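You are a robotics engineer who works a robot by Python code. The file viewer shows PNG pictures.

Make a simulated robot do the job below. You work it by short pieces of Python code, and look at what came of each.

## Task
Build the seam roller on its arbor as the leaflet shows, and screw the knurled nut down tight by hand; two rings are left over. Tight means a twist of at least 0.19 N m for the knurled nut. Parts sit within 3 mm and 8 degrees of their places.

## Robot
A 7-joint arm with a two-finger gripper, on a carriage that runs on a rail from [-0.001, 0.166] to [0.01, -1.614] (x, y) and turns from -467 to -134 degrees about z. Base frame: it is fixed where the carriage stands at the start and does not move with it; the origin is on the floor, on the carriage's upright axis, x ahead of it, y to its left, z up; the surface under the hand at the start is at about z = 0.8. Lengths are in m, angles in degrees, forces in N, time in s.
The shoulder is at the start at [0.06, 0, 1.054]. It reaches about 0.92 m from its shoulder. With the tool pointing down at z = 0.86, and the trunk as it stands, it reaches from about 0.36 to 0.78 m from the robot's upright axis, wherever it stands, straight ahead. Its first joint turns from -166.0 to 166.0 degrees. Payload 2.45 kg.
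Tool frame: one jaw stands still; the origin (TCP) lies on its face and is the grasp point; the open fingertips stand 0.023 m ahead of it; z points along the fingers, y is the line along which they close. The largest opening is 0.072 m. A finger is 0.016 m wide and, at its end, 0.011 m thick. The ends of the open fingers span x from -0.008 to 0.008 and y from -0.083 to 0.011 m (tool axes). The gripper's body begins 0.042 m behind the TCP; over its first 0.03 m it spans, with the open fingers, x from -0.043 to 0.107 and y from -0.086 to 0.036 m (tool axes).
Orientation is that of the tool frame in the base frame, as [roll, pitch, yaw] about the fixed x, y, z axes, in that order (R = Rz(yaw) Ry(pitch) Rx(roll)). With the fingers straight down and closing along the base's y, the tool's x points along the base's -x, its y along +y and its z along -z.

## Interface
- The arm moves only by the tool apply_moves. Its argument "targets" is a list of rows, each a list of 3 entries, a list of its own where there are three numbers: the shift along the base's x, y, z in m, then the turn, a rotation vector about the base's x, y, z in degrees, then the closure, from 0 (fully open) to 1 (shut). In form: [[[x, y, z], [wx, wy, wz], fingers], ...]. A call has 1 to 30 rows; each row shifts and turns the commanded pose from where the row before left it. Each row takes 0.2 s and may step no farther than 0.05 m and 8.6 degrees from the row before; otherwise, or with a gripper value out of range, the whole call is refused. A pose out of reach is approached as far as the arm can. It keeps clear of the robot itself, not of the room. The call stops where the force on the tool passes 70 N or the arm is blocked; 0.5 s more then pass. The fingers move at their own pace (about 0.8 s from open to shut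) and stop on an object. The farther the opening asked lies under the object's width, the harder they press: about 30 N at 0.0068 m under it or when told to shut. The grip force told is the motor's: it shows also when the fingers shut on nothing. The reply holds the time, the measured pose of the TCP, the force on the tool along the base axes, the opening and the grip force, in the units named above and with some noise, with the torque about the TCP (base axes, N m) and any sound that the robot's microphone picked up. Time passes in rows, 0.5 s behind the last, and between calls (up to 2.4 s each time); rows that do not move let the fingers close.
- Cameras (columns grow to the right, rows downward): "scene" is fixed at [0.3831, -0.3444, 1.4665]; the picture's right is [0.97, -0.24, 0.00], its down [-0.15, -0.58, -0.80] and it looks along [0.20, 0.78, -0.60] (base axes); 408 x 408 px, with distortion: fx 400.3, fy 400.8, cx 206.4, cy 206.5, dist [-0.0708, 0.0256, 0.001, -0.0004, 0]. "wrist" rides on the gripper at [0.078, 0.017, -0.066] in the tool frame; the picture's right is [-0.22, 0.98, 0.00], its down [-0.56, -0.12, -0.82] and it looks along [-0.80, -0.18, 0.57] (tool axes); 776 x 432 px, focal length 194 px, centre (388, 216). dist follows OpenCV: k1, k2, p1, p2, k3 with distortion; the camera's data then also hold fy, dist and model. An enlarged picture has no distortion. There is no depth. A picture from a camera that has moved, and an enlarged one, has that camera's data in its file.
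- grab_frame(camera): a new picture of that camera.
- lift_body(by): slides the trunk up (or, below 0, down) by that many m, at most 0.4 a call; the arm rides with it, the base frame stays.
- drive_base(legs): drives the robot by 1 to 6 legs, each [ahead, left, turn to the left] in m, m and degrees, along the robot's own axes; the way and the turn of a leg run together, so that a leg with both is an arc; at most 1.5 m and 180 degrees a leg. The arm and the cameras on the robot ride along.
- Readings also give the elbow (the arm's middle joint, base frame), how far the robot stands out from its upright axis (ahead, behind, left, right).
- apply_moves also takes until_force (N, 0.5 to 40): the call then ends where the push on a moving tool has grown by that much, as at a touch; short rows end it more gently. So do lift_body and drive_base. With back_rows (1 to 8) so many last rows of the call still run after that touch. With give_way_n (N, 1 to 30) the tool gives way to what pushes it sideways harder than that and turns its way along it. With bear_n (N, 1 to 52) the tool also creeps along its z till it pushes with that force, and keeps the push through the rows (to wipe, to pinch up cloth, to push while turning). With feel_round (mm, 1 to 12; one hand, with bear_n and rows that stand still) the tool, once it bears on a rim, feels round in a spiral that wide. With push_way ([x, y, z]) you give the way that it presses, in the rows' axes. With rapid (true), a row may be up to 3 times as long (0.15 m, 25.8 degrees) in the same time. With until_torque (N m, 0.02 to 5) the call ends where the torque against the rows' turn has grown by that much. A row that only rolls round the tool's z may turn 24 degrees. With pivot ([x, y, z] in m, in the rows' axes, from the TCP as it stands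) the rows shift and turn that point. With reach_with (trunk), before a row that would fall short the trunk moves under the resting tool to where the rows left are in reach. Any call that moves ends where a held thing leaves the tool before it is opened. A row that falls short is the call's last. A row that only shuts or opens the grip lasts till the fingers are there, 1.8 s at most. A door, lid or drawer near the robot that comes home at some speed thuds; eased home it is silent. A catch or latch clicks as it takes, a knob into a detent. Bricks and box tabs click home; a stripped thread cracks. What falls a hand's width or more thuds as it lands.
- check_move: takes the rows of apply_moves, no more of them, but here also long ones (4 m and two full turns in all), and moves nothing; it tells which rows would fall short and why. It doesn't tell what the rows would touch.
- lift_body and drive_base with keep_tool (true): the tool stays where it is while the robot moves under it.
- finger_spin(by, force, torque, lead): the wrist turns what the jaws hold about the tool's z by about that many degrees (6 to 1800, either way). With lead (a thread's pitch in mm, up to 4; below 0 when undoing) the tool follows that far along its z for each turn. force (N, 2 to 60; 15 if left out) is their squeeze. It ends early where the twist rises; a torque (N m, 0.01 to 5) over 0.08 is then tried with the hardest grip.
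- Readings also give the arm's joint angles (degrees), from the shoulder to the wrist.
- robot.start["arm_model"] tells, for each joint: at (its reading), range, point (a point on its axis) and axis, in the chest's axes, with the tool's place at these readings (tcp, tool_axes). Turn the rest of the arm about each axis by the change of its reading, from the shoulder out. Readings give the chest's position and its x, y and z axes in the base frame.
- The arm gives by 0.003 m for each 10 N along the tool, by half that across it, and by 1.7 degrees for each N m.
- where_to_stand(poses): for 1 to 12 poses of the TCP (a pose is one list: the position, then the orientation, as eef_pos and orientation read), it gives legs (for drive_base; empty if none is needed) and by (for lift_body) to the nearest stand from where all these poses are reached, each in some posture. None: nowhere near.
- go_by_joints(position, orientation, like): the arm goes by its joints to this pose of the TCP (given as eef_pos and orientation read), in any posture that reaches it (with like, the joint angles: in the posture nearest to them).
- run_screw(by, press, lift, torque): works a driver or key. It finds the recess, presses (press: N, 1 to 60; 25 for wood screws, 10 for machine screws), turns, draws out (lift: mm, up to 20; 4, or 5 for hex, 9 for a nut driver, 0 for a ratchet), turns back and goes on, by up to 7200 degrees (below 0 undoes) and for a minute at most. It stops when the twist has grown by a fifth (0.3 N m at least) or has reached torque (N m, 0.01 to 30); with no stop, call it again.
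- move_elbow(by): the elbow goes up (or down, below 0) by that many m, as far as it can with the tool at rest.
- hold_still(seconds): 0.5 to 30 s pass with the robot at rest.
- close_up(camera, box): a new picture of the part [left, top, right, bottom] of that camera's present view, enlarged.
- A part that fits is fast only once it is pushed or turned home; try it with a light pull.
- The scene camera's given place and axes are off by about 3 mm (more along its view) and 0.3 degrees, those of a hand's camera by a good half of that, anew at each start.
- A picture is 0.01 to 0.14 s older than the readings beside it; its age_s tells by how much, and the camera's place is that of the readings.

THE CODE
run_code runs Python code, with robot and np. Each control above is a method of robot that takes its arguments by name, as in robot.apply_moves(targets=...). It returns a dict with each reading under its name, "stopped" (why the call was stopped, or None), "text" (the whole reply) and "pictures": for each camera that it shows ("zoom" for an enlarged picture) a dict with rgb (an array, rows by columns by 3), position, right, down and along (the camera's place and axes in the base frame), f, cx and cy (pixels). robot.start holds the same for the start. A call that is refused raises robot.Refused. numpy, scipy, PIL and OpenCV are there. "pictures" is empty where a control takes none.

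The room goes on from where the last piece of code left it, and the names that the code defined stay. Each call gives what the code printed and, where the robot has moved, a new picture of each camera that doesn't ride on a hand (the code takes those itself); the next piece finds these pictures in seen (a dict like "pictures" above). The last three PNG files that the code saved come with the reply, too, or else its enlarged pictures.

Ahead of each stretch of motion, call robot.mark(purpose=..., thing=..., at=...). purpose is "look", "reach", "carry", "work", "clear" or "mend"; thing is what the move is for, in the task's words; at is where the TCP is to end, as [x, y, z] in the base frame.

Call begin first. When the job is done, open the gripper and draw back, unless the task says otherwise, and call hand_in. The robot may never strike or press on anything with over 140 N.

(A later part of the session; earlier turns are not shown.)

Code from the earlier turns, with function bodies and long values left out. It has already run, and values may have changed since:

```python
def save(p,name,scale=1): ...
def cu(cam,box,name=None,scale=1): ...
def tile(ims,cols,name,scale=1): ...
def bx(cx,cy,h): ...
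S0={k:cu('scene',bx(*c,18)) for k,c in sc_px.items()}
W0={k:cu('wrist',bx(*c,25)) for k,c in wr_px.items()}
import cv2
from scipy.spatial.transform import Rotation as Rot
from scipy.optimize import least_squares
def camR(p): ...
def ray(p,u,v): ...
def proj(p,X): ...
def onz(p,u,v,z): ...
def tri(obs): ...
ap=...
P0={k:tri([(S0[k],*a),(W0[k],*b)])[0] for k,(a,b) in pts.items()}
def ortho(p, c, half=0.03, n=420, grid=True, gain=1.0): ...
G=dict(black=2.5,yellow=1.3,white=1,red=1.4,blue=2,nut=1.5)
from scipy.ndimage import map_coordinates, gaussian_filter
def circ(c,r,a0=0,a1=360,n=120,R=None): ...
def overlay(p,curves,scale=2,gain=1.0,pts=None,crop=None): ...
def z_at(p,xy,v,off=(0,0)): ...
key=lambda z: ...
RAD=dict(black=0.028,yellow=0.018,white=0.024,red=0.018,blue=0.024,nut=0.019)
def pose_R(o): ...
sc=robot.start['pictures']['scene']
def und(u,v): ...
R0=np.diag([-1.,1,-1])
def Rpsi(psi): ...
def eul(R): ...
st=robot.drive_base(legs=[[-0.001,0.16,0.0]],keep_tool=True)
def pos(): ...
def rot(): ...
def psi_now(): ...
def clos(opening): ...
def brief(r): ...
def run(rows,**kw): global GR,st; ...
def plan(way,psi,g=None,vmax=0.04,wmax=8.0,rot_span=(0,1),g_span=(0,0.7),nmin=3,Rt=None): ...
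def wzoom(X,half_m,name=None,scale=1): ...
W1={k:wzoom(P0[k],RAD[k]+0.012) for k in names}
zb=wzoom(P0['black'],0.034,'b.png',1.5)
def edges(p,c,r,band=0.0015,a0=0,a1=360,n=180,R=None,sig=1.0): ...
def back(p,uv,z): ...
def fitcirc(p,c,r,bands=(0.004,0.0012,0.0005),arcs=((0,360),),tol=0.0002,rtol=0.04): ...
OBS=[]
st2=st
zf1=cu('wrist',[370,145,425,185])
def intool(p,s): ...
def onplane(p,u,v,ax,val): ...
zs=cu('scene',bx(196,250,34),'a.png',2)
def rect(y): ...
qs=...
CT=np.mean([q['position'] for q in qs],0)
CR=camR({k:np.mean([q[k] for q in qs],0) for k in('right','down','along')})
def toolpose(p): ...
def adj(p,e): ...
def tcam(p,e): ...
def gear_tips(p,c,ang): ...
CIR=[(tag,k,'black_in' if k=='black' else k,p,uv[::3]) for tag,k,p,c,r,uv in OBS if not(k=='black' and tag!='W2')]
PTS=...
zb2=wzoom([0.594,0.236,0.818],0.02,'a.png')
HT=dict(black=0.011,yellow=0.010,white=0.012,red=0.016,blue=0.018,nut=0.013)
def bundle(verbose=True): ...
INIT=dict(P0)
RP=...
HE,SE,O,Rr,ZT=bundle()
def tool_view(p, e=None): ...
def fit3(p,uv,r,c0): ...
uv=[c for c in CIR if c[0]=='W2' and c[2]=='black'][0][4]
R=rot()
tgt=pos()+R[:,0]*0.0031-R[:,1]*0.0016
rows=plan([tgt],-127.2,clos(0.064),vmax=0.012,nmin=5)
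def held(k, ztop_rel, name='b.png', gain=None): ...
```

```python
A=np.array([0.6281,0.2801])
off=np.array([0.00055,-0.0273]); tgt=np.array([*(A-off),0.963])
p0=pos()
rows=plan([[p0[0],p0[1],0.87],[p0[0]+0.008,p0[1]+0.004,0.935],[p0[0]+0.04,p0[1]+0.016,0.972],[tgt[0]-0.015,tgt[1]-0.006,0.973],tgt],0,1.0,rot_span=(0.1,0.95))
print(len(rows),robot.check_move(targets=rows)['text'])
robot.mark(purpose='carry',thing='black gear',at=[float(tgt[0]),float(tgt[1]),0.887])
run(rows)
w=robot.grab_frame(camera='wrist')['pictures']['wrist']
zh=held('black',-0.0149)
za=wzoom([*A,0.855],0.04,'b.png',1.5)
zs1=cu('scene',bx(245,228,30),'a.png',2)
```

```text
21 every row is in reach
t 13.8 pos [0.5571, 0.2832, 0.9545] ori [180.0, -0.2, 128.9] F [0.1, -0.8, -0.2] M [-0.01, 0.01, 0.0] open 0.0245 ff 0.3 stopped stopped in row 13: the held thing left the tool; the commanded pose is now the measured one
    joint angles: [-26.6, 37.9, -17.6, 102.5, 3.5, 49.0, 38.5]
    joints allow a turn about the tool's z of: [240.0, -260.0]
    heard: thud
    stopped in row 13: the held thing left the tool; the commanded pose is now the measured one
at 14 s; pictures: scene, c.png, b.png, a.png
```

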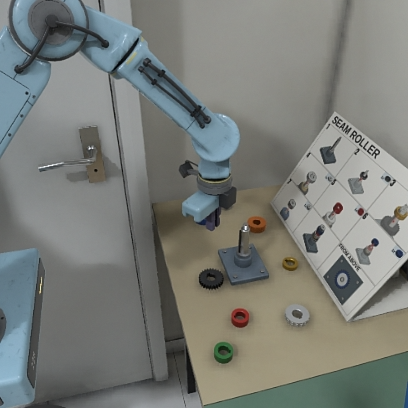

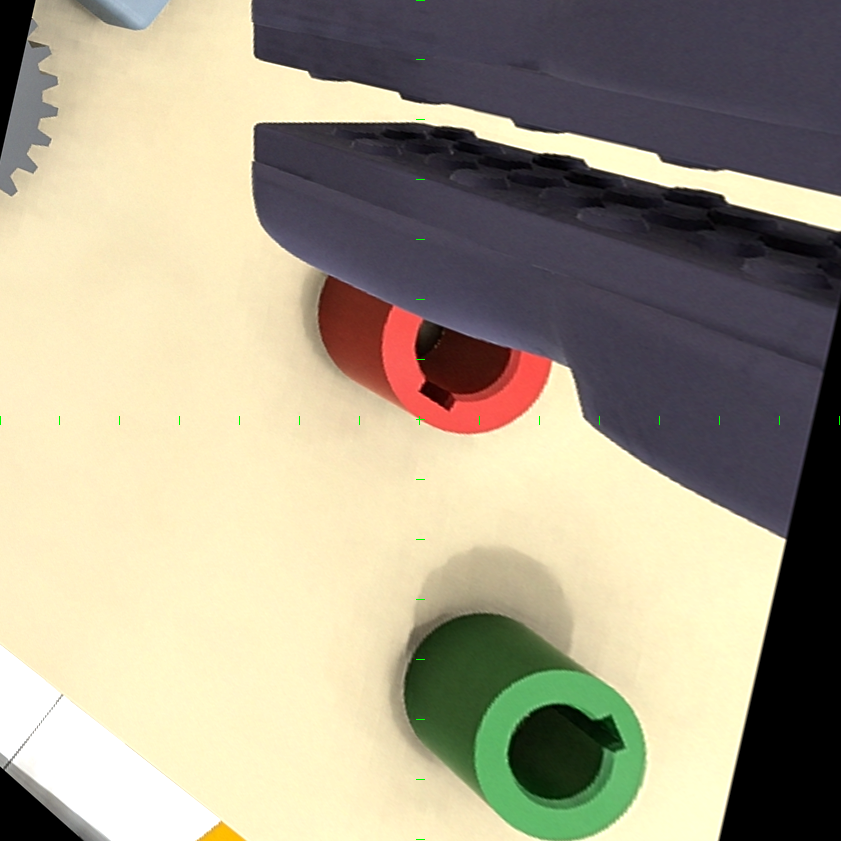

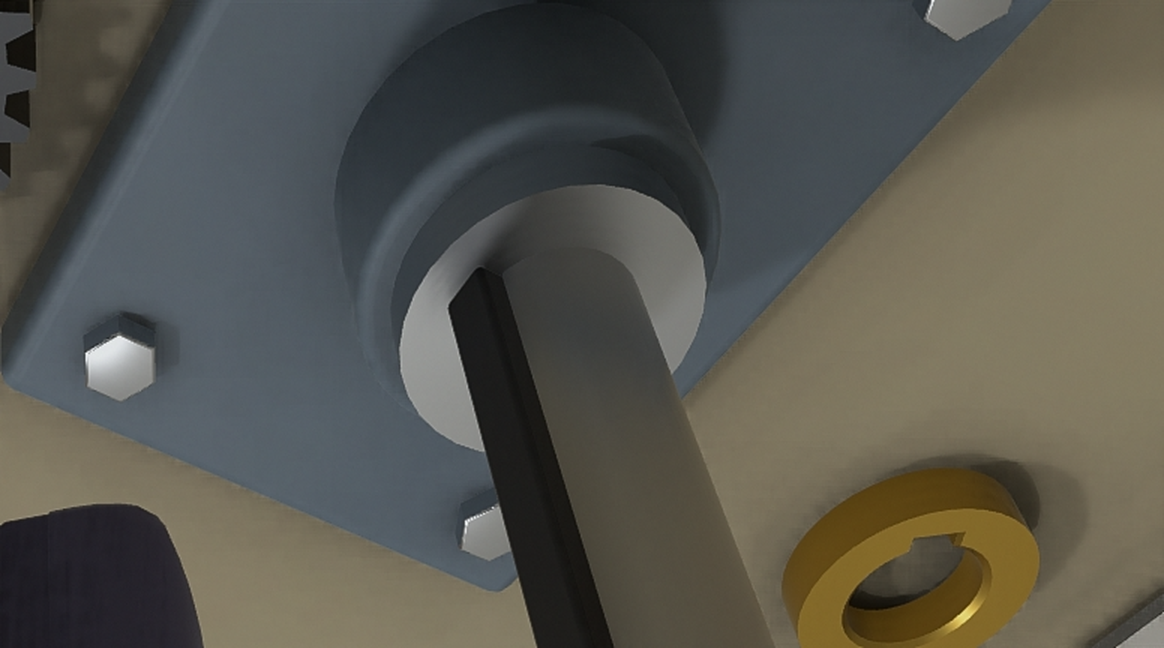

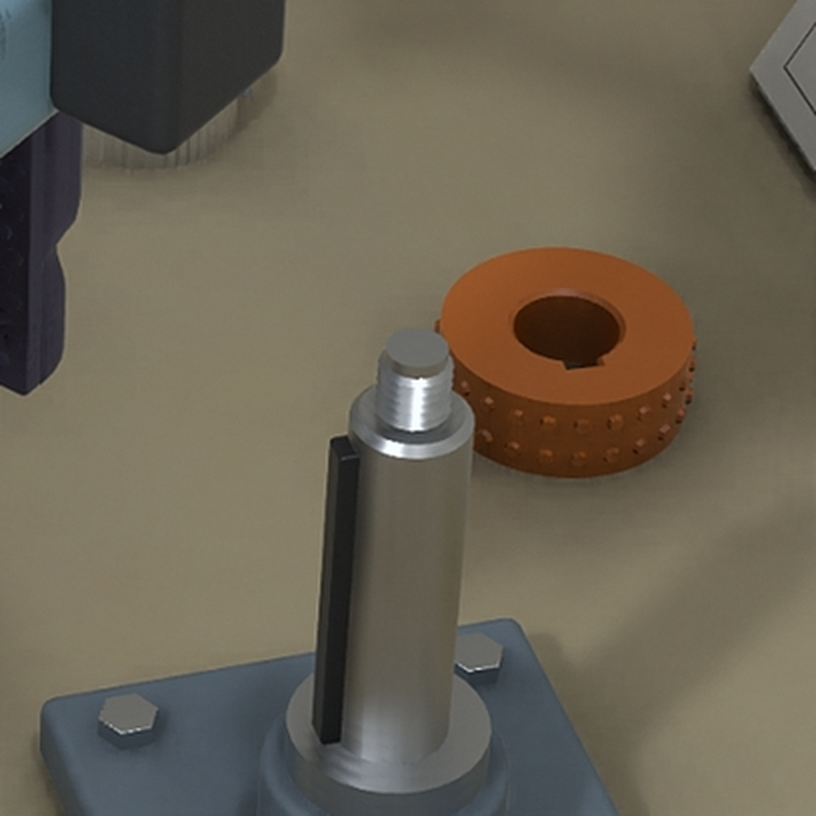

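```python
zg=cu('scene',bx(211,278,20)); sg=adj(zg,SE)
w=robot.grab_frame(camera='wrist')['pictures']['wrist']; save(w,'a.png',1.6)
c=onz(adj(sc,SE),*und(211,277),0.8117); print(c)
zw=wzoom(c,0.04)
tile([ortho(sg,c,half=0.035,n=701,gain=2.0),ortho(adj(zw,HE),c,half=0.035,n=701,gain=1.6)],2,'b.png')
zf=cu('wrist',[340,145,440,275]); overlay(zf,[],scale=2,gain=2).save('c.png')
print(toolpose(w)[0],eul(toolpose(w)[1]))
```

```text
[0.5446 0.2523 0.8117]
[0.5581 0.2832 0.9549] [179.8758  -0.2462 128.7569]
at 14 s; pictures: a.png, b.png, c.png
```

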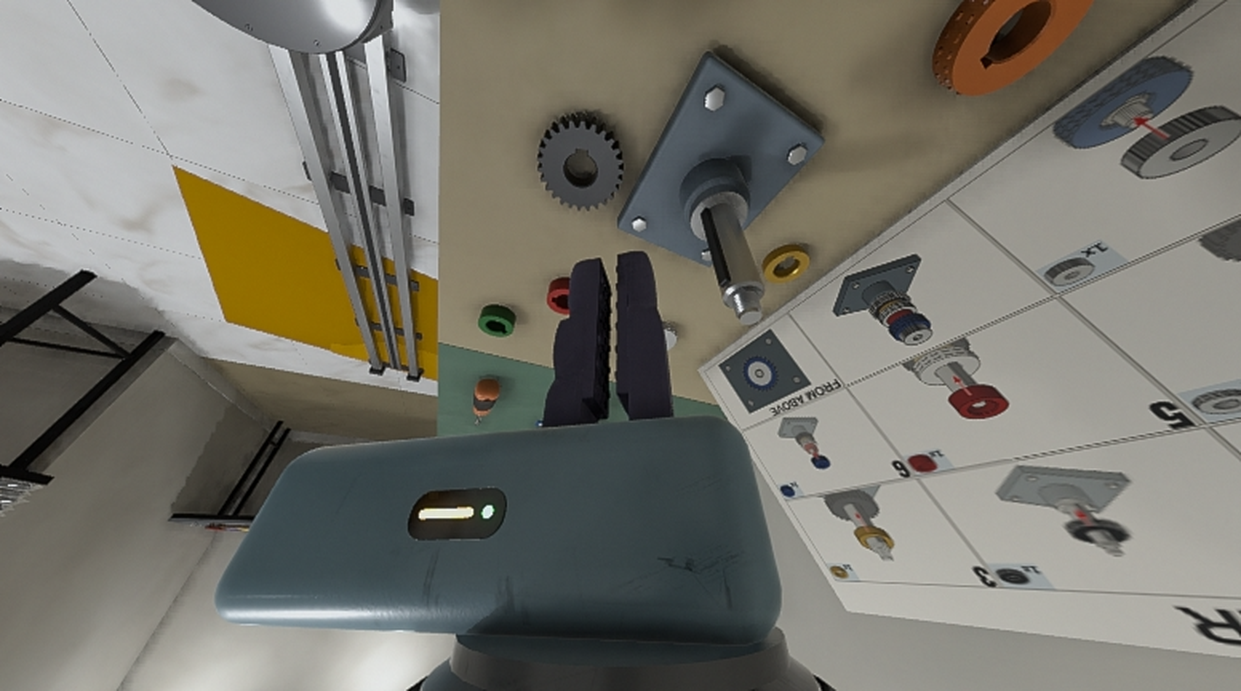

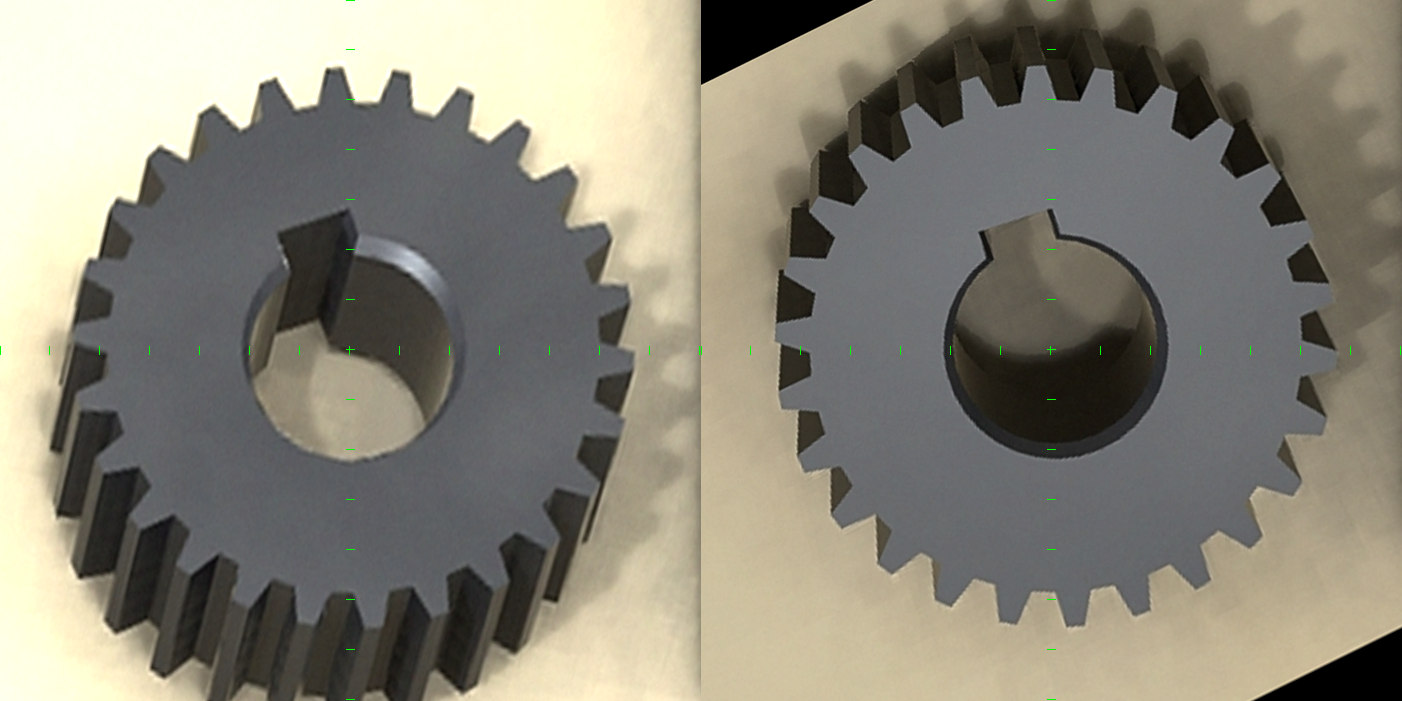

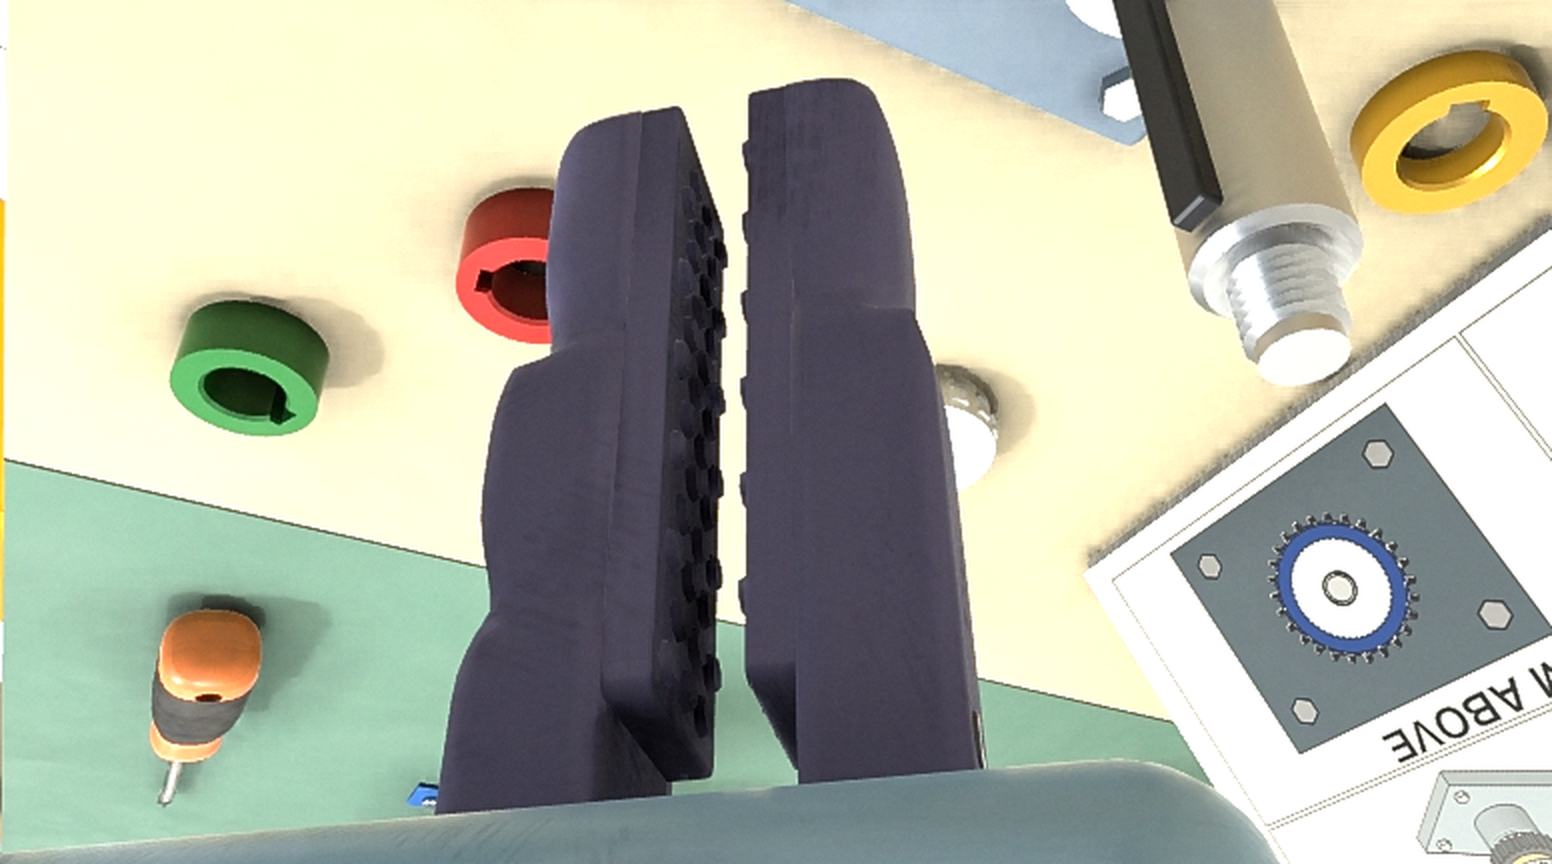

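```python
cg,r,uv,sd=fitcirc(adj(zw,HE),c,0.01115); print('gear',cg,r,len(uv),sd)
uvt,rr=gear_tips(adj(zw,HE),cg,107.8); print(rr,len(uvt))
INIT['black2']=cg.copy(); HT['black2']=0.012
CIR+=[('W3','black2','black_in',zw,uv[::3]),('W3','black2','black',zw,uvt)]
cs,r,uv,sd=fitcirc(sg,c,0.01115); uvt,rr=gear_tips(sg,cs,107.8); CIR.append(('S1','black2','black',zg,uvt)); print(cs,rr)
cc,r,uv,sd=fitcirc(adj(za,HE),[*A,0.8465],0.017,bands=(0.002,0.0008,0.0004),arcs=((10,270),)); print('collar',cc,r,len(uv),sd)
INIT['collar']=cc.copy(); RP['collar']=(0.017,0.0003); CIR.append(('W3','collar','collar',za,uv[::2]))
cc2,r,uv2,sd=fitcirc(adj(zs1,SE),[*A,0.8465],0.017,bands=(0.0015,0.0008,0.0004),arcs=((130,380),)); print('collar s',cc2,r,len(uv2),sd)
CIR.append(('S1','collar','collar',zs1,uv2[::2]))
zy=wzoom(O['yellow'],0.028); cy,r,uvy,sd=fitcirc(adj(zy,HE),O['yellow'],0.018); print('yellow',cy,r,len(uvy),sd); CIR.append(('W3','yellow','yellow',zy,uvy[::3]))
PTS+=[('W3','b2',za,(120.5/1.5-.2,368/1.5-.2)),('W3','top',zf,(1303.5/2-.25,356.5/2-.25)),('S1','top',zs1,(417/2-.25,349/2-.25))]
HE,SE,O,Rr,ZT=bundle()
t2,R2=toolpose(zb); qz=intool(adj(zs,SE),dict(eef_pos=t2,orientation=eul(R2)))
print('box',[onplane(qz,u/2.5,v/2.5,0,-0.043) for u,v in((458,490),(668,548),(458,285),(668,350))])
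print('flange',[onplane(qz,u/2.5,v/2.5,2,-0.085) for u,v in((432,170),(936,130))])
```

```text
gear [0.5451 0.2527 0.8117] 0.011204784823013672 224 3.564765874739416e-05
0.028106666666666714 101
[0.5444 0.2522 0.8117] 0.028159999999999897
collar [0.6282 0.2807 0.8465] 0.01698722939777955 173 3.0169576947085676e-05
collar s [0.6279 0.2794 0.8465] 0.017004655341551336 161 5.5880358220469076e-05
yellow [0.7369 0.2538 0.8096] 0.018017816517906456 239 4.824312512902355e-05
cost 54.395765284985146 he [ 0.0463 -0.2945  0.9574 -1.1868  3.3649  1.9251] sd [0.3424 0.4474 0.5516 1.2444 1.921  1.488 ]
se [ 0.6364  2.0545 -2.9947  4.2672 -0.2159 -0.8157] table 0.7996960380200541 0.662176564070976
W0 [ 0.807  -0.552   0.5222 -0.856   2.1881  0.1519]
W1 [-0.1001  0.5038 -0.6094  1.4237 -0.8004  0.9166]
W2 [ 0.3512  0.2288  0.104  -1.1936  0.1669 -0.1551]
W3 [-0.4411 -0.0963  0.0358  0.1521  0.23   -0.1559]
b1 [0.5957 0.3221 0.8177]
b2 [0.5963 0.2381 0.8178]
b3 [0.6603 0.2386 0.8175]
b4 [0.6599 0.3225 0.8174]
black [0.5177 0.2911 0.8118]
black2 [0.5445 0.2526 0.8115]
blue [0.5812 0.4707 0.8176]
collar [0.6281 0.2803 0.8458]
nut [0.6554 0.5137 0.8137]
red [0.5742 0.1332 0.8157]
top [0.6281 0.28   0.926 ]
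white [0.6891 0.1113 0.8116]
yellow [0.7361 0.2538 0.8098]
{'black': np.float64(28.04), 'black_in': np.float64(11.18), 'blue': np.float64(24.03), 'collar': np.float64(17.03), 'nut': np.float64(18.78), 'red': np.float64(17.97), 'white': np.float64(24.02), 'yellow': np.float64(17.98)}
box [array([-0.043 , -0.0145, -0.0504]), array([-0.043 ,  0.0165, -0.051 ]), array([-0.043 , -0.0138, -0.0873]), array([-0.043 ,  0.0165, -0.0862])]
flange [array([-0.0201, -0.0282, -0.085 ]), array([ 0.015 ,  0.0319, -0.085 ])]
at 14 s; pictures: 123_zoom.png
```

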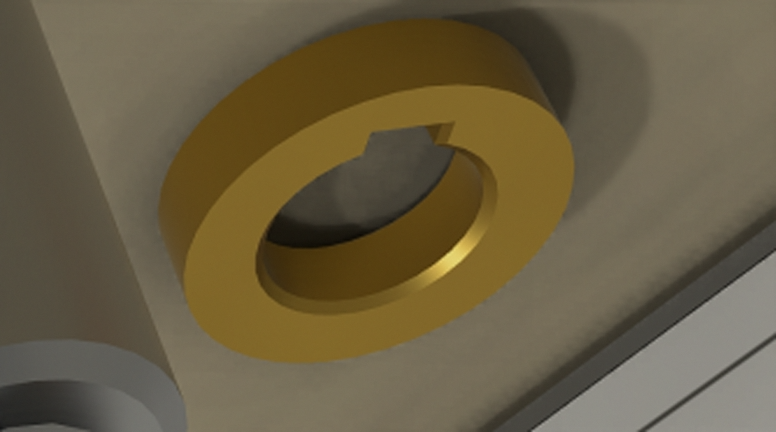

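```python
psi=-30.7; c=O['black2']+[0.0003,0,0]
tcp=c+Rpsi(psi)[:,1]*0.0295; tcp[2]=0.848
GR=0.6
rows=plan([[tcp[0],tcp[1],0.90],tcp],psi,clos(0.066),vmax=0.022,rot_span=(0,0.55),g_span=(0,0.3))
robot.mark(purpose='mend',thing='black gear',at=[float(tcp[0]),float(tcp[1]),0.824])
run(rows)
def ring_rel(k,zrel,c0=None,ang=180,show=True):
    c=np.array([0,-RAD[k],zrel]) if c0 is None else np.array([*c0,zrel])
    w=robot.grab_frame(camera='wrist')['pictures']['wrist']
    uv=proj(tool_view(w),np.vstack([circ(c,RAD[k]+0.005),circ(c-[0,0,HT[k]],RAD[k]+0.005)])); lo=uv.min(0); hi=uv.max(0)
    z=cu('wrist',[float(lo[0]),float(lo[1]),float(hi[0]),float(hi[1])]); q=tool_view(z)
    ri=0.01115 if k!='nut' else 0.0063
    ci,r,uvi,sd=fitcirc(q,c,ri,bands=(0.003,0.0012,0.0005),rtol=0.04)
    if k=='black': uvo,rr=gear_tips(q,ci,ang); ro=0.028
    else:
        ro=Rr[k] if k=='nut' else RAD[k]; co,rr,uvo,sd=fitcirc(q,ci,ro,bands=(0.0015,0.0008,0.0005))
    c3,sd3=fit3(q,uvo,ro,ci)
    print(k,'inner',ci*1000,round(r*1000,2),len(uvi),'outer 3D',c3*1000,round(sd3,3),len(uvo))
    if show:
        save(z,'b.png',1.3); ortho(q,c3,half=0.035,n=701,gain=float(G[k])*0.7).save('c.png')
    return c3,z
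cr,zh=ring_rel('black',0.8116-pos()[2],c0=(0,-0.0295),ang=138.5)
```

```text
t 15.9 pos [0.5611, 0.2753, 0.8447] ori [179.9, 0.2, 149.3] F [0.7, 0.7, 0.3] M [0.0, 0.01, 0.01] open 0.0664 ff 0.1 stopped None
    joint angles: [-19.3, 48.8, -8.5, 103.4, 5.1, 33.2, 23.9]
    joints allow a turn about the tool's z of: [250.0, -250.0]
black inner [ -2.3778 -28.765  -33.1   ] 11.11 191 outer 3D [ -2.3576 -28.8017 -33.2717] 0.037 80
at 16 s; pictures: scene, b.png, c.png
```

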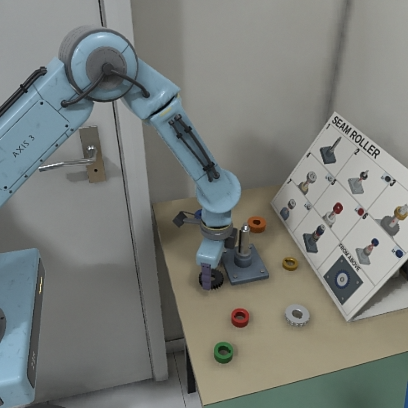

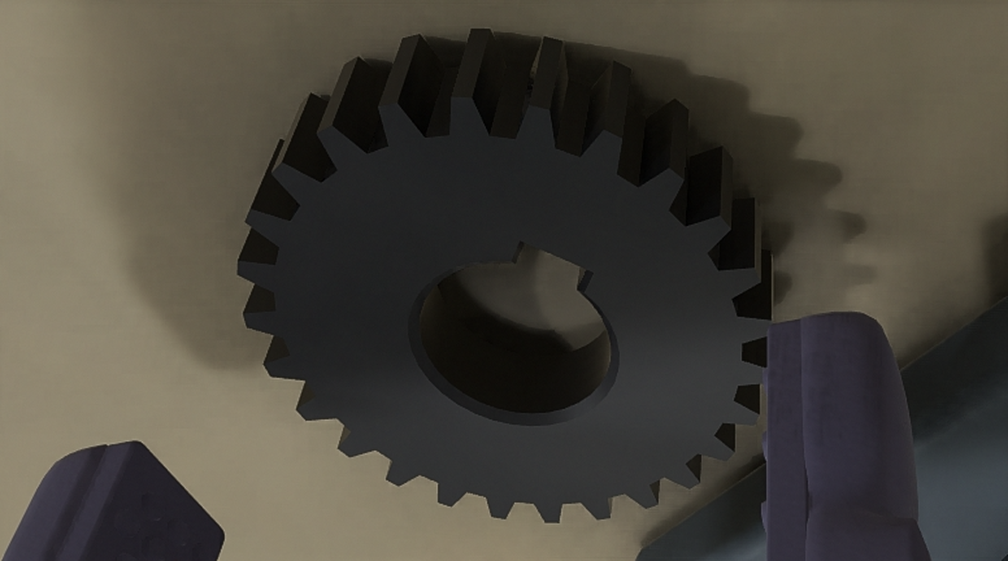

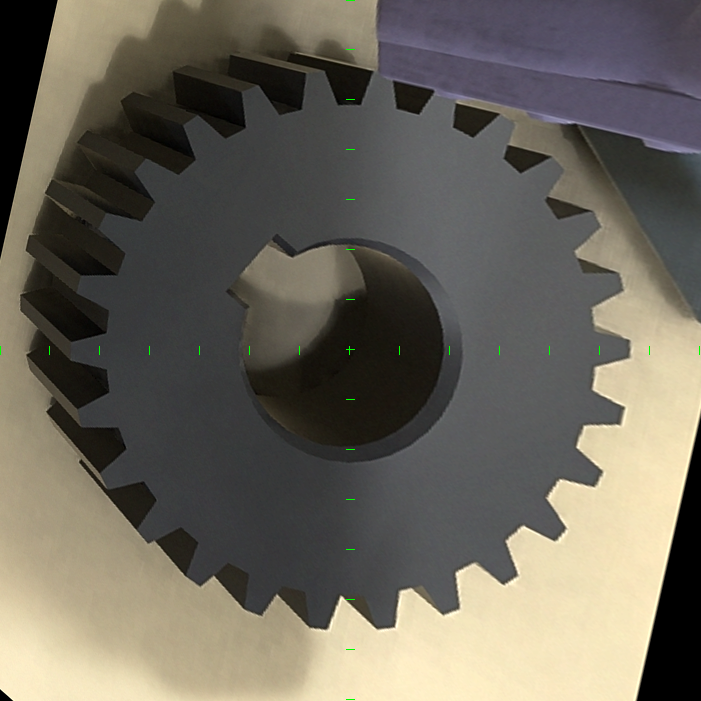

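```python
R=rot(); tgt=pos()+R[:,0]*0.0022+R[:,1]*0.0001; tgt[2]=pos()[2]-0.0211
rows=plan([tgt],-30.7,clos(0.066),vmax=0.008,nmin=4)
rows.append([[0,0,0],[0,0,0],1.0])
run(rows)
cr,zh=ring_rel('black',0.8115-pos()[2],ang=138.5,show=False); save(zh,'a.png',1.3)
if abs(st['force'][2])<6:
    robot.mark(purpose='mend',thing='black gear',at=[float(tgt[0]),float(tgt[1]),float(tgt[2]+0.012)])
    run([[[0,0,0.003],[0,0,0],1],[[0,0,0.006],[0,0,0],1],[[0,0,0.003],[0,0,0],1]])
    cr,zh=ring_rel('black',cr[2],ang=138.5)
```

```text
t 17.9 pos [0.5582, 0.279, 0.8268] ori [179.8, 0.2, 149.3] F [-0.3, 0.0, 0.7] M [0.06, -0.03, 0.04] open 0.0546 ff 29.7 stopped None
    joint angles: [-19.2, 50.7, -7.8, 103.7, 6.4, 30.4, 24.5]
    joints allow a turn about the tool's z of: [220.0, -250.0]
black inner [  3.0315 -27.1784 -15.3   ] 10.75 121 outer 3D [  2.6574 -27.0782 -14.9346] 0.113 16
t 18.8 pos [0.5579, 0.28, 0.8394] ori [179.8, 0.2, 149.3] F [0.4, 0.9, -1.5] M [0.03, 0.02, 0.02] open 0.0546 ff 29.2 stopped None
    joint angles: [-19.7, 49.2, -8.3, 103.9, 5.8, 32.0, 24.4]
    joints allow a turn about the tool's z of: [250.0, -250.0]
black inner [  3.2135 -27.5552 -14.9346] 10.98 120 outer 3D [  2.3395 -27.3293 -14.0724] 0.091 36
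at 19 s; pictures: scene, a.png, b.png, c.png
```

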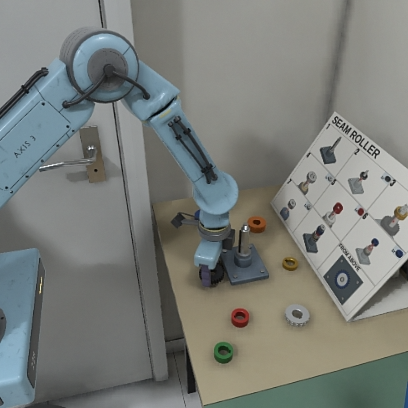

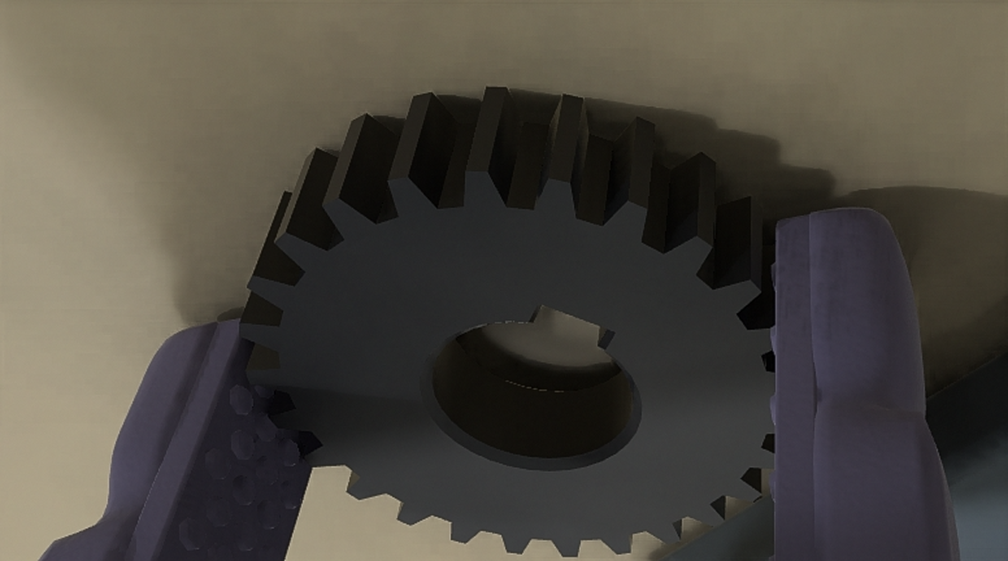

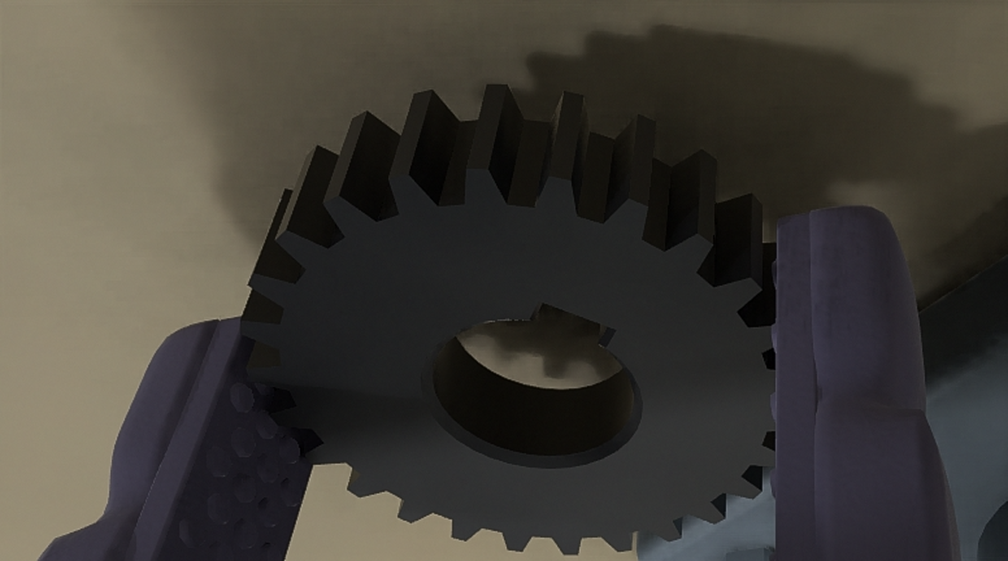

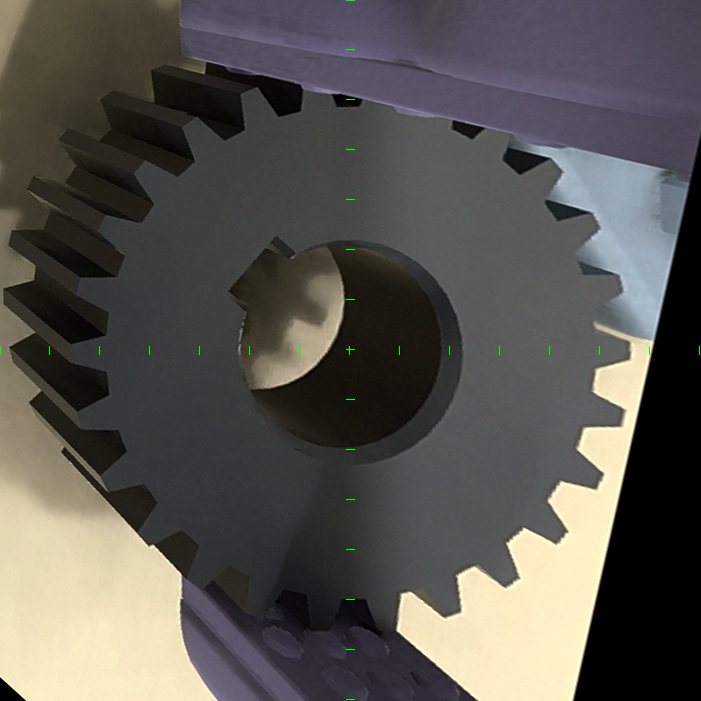

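```python
box=[255,135,420,235]
za1=cu('wrist',box)
st=robot.hold_still(seconds=2.0); brief(st)
za2=cu('wrist',box)
def flow(a,b,region):
    g=lambda p:cv2.cvtColor(np.clip(p['rgb'].astype(float)*2.5,0,255).astype(np.uint8),cv2.COLOR_RGB2GRAY)
    A_,B_=g(a),g(b); m=np.zeros_like(A_); cv2.fillPoly(m,[region.astype(np.int32)],255)
    p=cv2.goodFeaturesToTrack(A_,30,0.05,8,mask=m); q,s,e=cv2.calcOpticalFlowPyrLK(A_,B_,p,None); return np.median((q-p)[:,0],0)
print(flow(za1,za2,proj(tool_view(za1),circ(cr,0.0285))),za1['f'])
tile([overlay(za1,[],1,2),overlay(za2,[],1,2)],1,'a.png',1.3)
zs2=cu('scene',bx(212,266,22)); overlay(zs2,[],2,1.6).save('b.png')
```

```text
t 20.8 pos [0.5578, 0.2802, 0.8387] ori [179.8, 0.2, 149.3] F [-0.6, 0.7, -1.9] M [0.03, -0.03, 0.0] open 0.0546 ff 29.5 stopped None
    mean force: [-0.1, 0.06, -1.57]
    joint angles: [-19.7, 49.3, -8.2, 103.9, 5.8, 32.0, 24.4]
[-0.0218  0.0759] 836.0
at 21 s; pictures: scene, a.png, b.png
```

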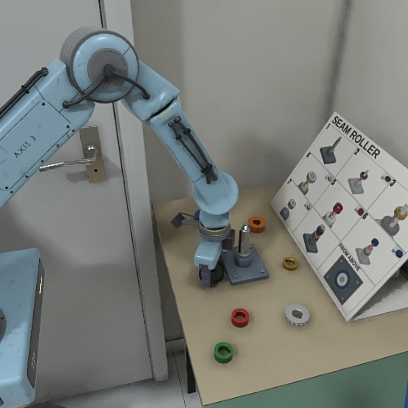

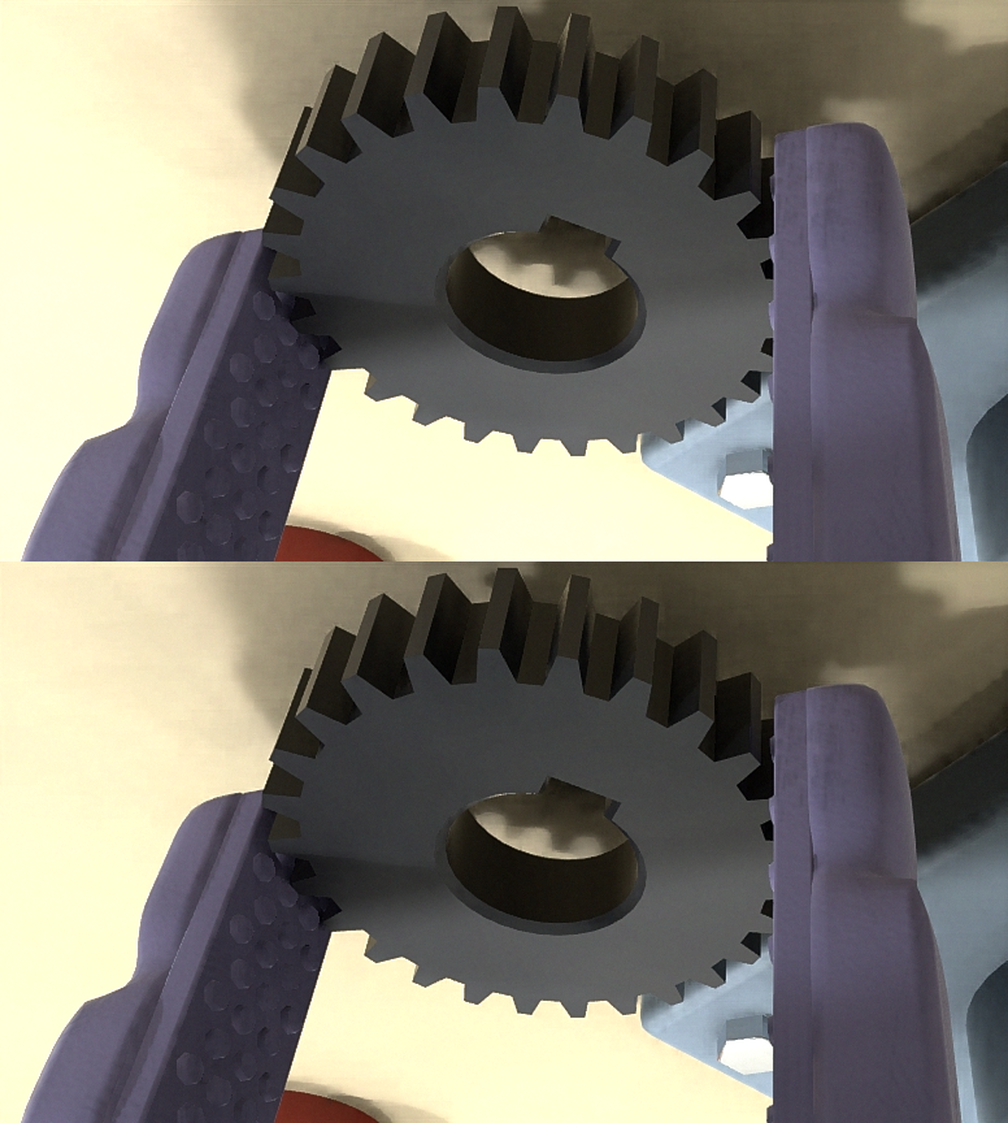

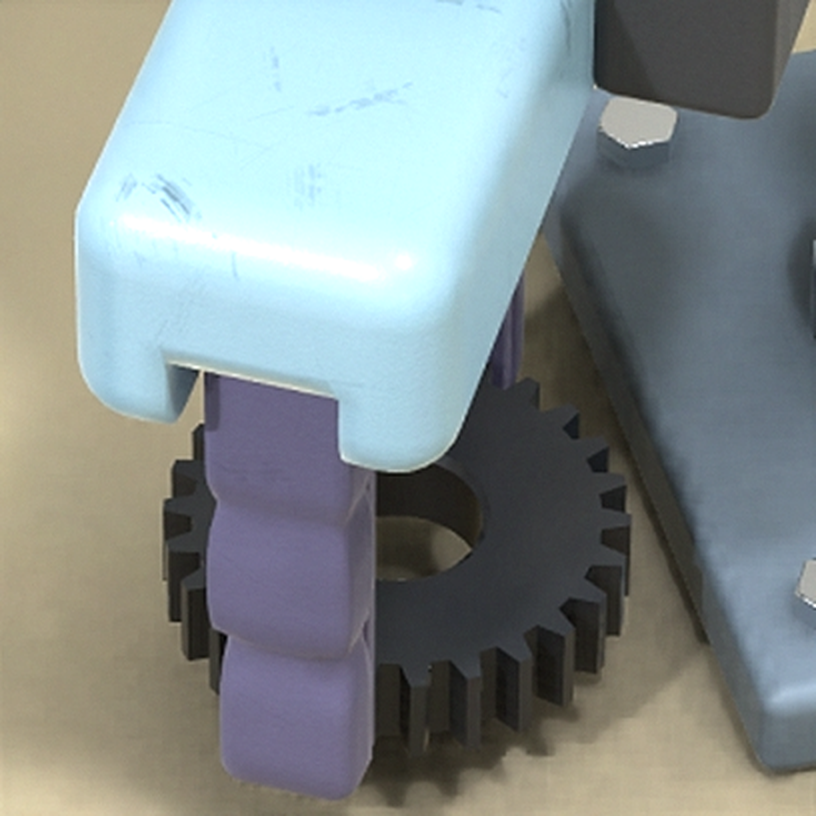

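```python
def seg(a,b,n,m=0.2):
    t=np.linspace(m,1-m,n)[:,None]; a=np.array(a,float);b=np.array(b,float); return a+(b-a)*t,np.tile((b-a)/np.linalg.norm(b-a),(n,1))
def arc(r,z,a0,a1,n):
    a=np.radians(np.linspace(a0,a1,n)); return np.c_[r*np.cos(a),r*np.sin(a),0*a+z],np.c_[-np.sin(a),np.cos(a),0*a]
def gear_model(sh):
    wt,rr,wr_,ri=sh; L=[]
    for i in range(26):
        Rz=Rot.from_euler('z',i*360/26,degrees=True).as_matrix(); Rn=Rot.from_euler('z',(i+1)*360/26,degrees=True).as_matrix()
        v=[Rz@[rr,-wr_,0],Rz@[.028,-wt,0],Rz@[.028,wt,0],Rz@[rr,wr_,0],Rn@[rr,-wr_,0]]
        for a,b in zip(v[:-1],v[1:]): L.append(seg(a,b,3,0.3))
    L.append(arc(ri,0,25,335,80))
    return np.vstack([l[0] for l in L]),np.vstack([l[1] for l in L])
def ring_model(k):
    if k=='nut': L=[arc(0.01878,0,0,359,200),arc(RNUT,0,0,355,60)]
    else: L=[arc(RAD[k]*0.9992,0,0,358,180),arc(0.01118,0,25,335,80),seg([.0132,-.0039,0],[.0132,.0039,0],8),seg([.0108,-.0039,0],[.0132,-.0039,0],8),seg([.0108,.0039,0],[.0132,.0039,0],8)]
    return np.vstack([l[0] for l in L]),np.vstack([l[1] for l in L])
def place(P,x): return P@(Rot.from_rotvec([x[3],x[4],0],degrees=True)*Rot.from_euler('z',x[5],degrees=True)).as_matrix().T+np.array(x[:3])*1e-3
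def fitmodel(q,model,x0,sh0=None,bands=(10,5,3,2),tilt=True):
    img=gaussian_filter(np.log(q['rgb'].astype(float)+12),(0.8,0.8,0)); x=np.r_[x0,[] if sh0 is None else np.array(sh0)*1e3].astype(float)
    M=(lambda x:model) if sh0 is None else (lambda x:model(x[6:]*1e-3))
    H,W=img.shape[:2]
    for b in bands:
        P,T=M(x); uv=proj(q,place(P,x)); t=proj(q,place(P+T*1e-4,x))-uv; t/=np.linalg.norm(t,axis=1)[:,None]; n=np.c_[-t[:,1],t[:,0]]
        ds=np.linspace(-b,b,int(b*10)+1); S=uv[:,None]+n[:,None]*ds[None,:,None]
        pr=np.stack([map_coordinates(img[...,k],[S[...,1],S[...,0]],order=3,mode='nearest') for k in range(3)],-1)
        g=np.linalg.norm(np.gradient(pr,axis=1),axis=-1)*5; j=g.argmax(1); ok=(j>0)&(j<len(ds)-1)&(g.max(1)>0.03)&(uv[:,0]>3)&(uv[:,0]<W-4)&(uv[:,1]>3)&(uv[:,1]<H-4)
        E=S[np.arange(len(P)),j]
        f=lambda x:np.r_[((proj(q,place(M(x)[0],x))-E)*n).sum(1)[ok],(x[3:5]-np.array(x0[3:5]))*(0.01 if tilt else 1000)]
        s=least_squares(f,x,loss='cauchy',f_scale=max(0.3,b/8)); x=s.x
    return x,float(np.median(abs(s.fun))),int(ok.sum())
x,md,n=fitmodel(tool_view(zb),gear_model,[-3.1,-30.7,-50.5,0,0,180],[0.0009,0.0244,0.0018,0.01118]); print(x,md,n)
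GM=gear_model(x[6:]*1e-3)
for z in (za1,za2,zh):
    xg,md,n=fitmodel(tool_view(z),GM,[2.4,-27.5,-14.1,0,0,138.5]); print(xg,md,n)
overlay(tool_view(zh),[place(GM[0],xg)],2,2).save('a.png')
```

```text
[ -3.2816 -30.728  -50.2618   0.0572   0.3758 179.895    0.9269  24.4629   1.8216  11.1675] 0.01820439097555119 378
[  2.34   -27.4949 -14.0466  -0.3731   0.075  138.7308] 0.19446207131748 356
[  2.3385 -27.4976 -14.0442  -0.3767   0.0696 138.7346] 0.1920168682112976 356
[  2.3381 -27.4817 -14.0353  -0.3764   0.0663 138.741 ] 0.19445180511735827 353
at 21 s; pictures: a.png
```

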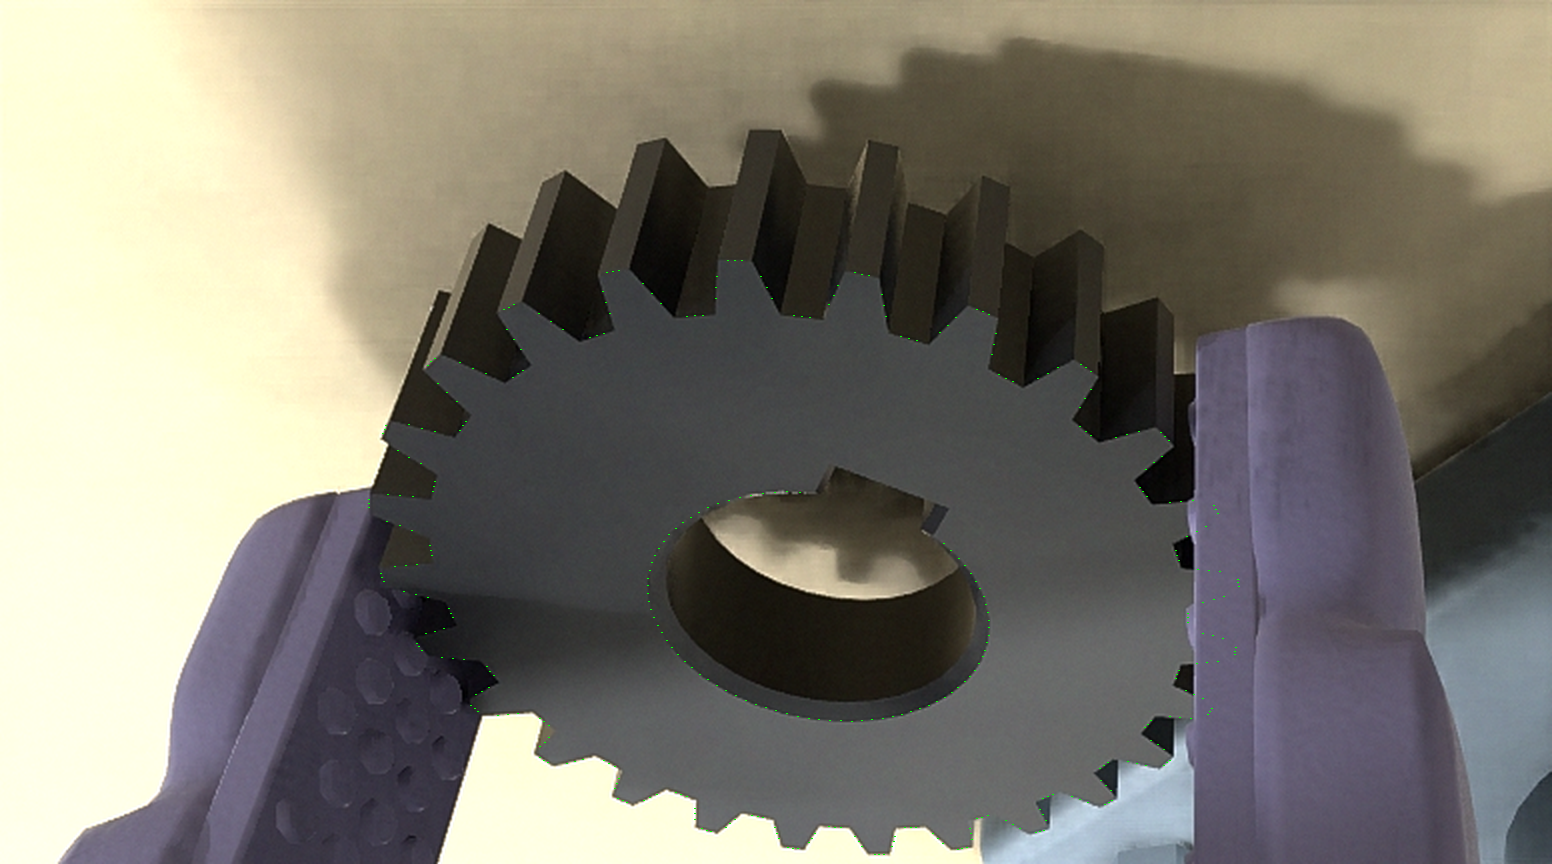

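```python
A=np.array([0.6281,0.2802]); KA=180.4
def Rz2(a): a=np.radians(a); return np.array([[np.cos(a),-np.sin(a)],[np.sin(a),np.cos(a)]])
psi=KA-xg[5]; tgt=np.array([*(A-Rz2(psi)@xg[:2]*1e-3),0.962]); p0=pos()
d=tgt-p0
rows=plan([[p0[0],p0[1],0.88],[p0[0]+0.003,p0[1]+0.003,0.935],[p0[0]+0.016,p0[1]+0.008,0.963],[tgt[0]-0.012,tgt[1]-0.003,0.966],tgt],psi,1.0,vmax=0.0085,wmax=4.5,rot_span=(0.15,0.98))
print(len(rows),tgt,psi,robot.check_move(targets=rows)['text'])
robot.mark(purpose='carry',thing='black gear',at=[float(tgt[0]),float(tgt[1]),0.887])
run(rows)
zh=cu('wrist',box)
xg,md,n=fitmodel(tool_view(zh),GM,xg); print(xg,md,n)
za=wzoom([*A,0.86],0.04,'b.png',1.5)
zs1=cu('scene',bx(245,228,30),'a.png',2)
```

```text
25 [0.6081 0.2992 0.962 ] 41.65904934253982 every row is in reach
t 26.3 pos [0.6106, 0.2986, 0.9615] ori [180.0, -0.1, -138.2] F [-0.4, -0.8, -1.5] M [-0.01, -0.01, 0.01] open 0.0546 ff 30.1 stopped None
    joint angles: [-9.3, 42.4, 8.1, 89.3, -22.7, 57.2, -36.7]
    joints allow a turn about the tool's z of: [320.0, -160.0]
[  2.3786 -27.5274 -14.0971  -0.4071   0.0742 138.733 ] 0.19438225390608968 350
at 26 s; pictures: scene, b.png, a.png
```

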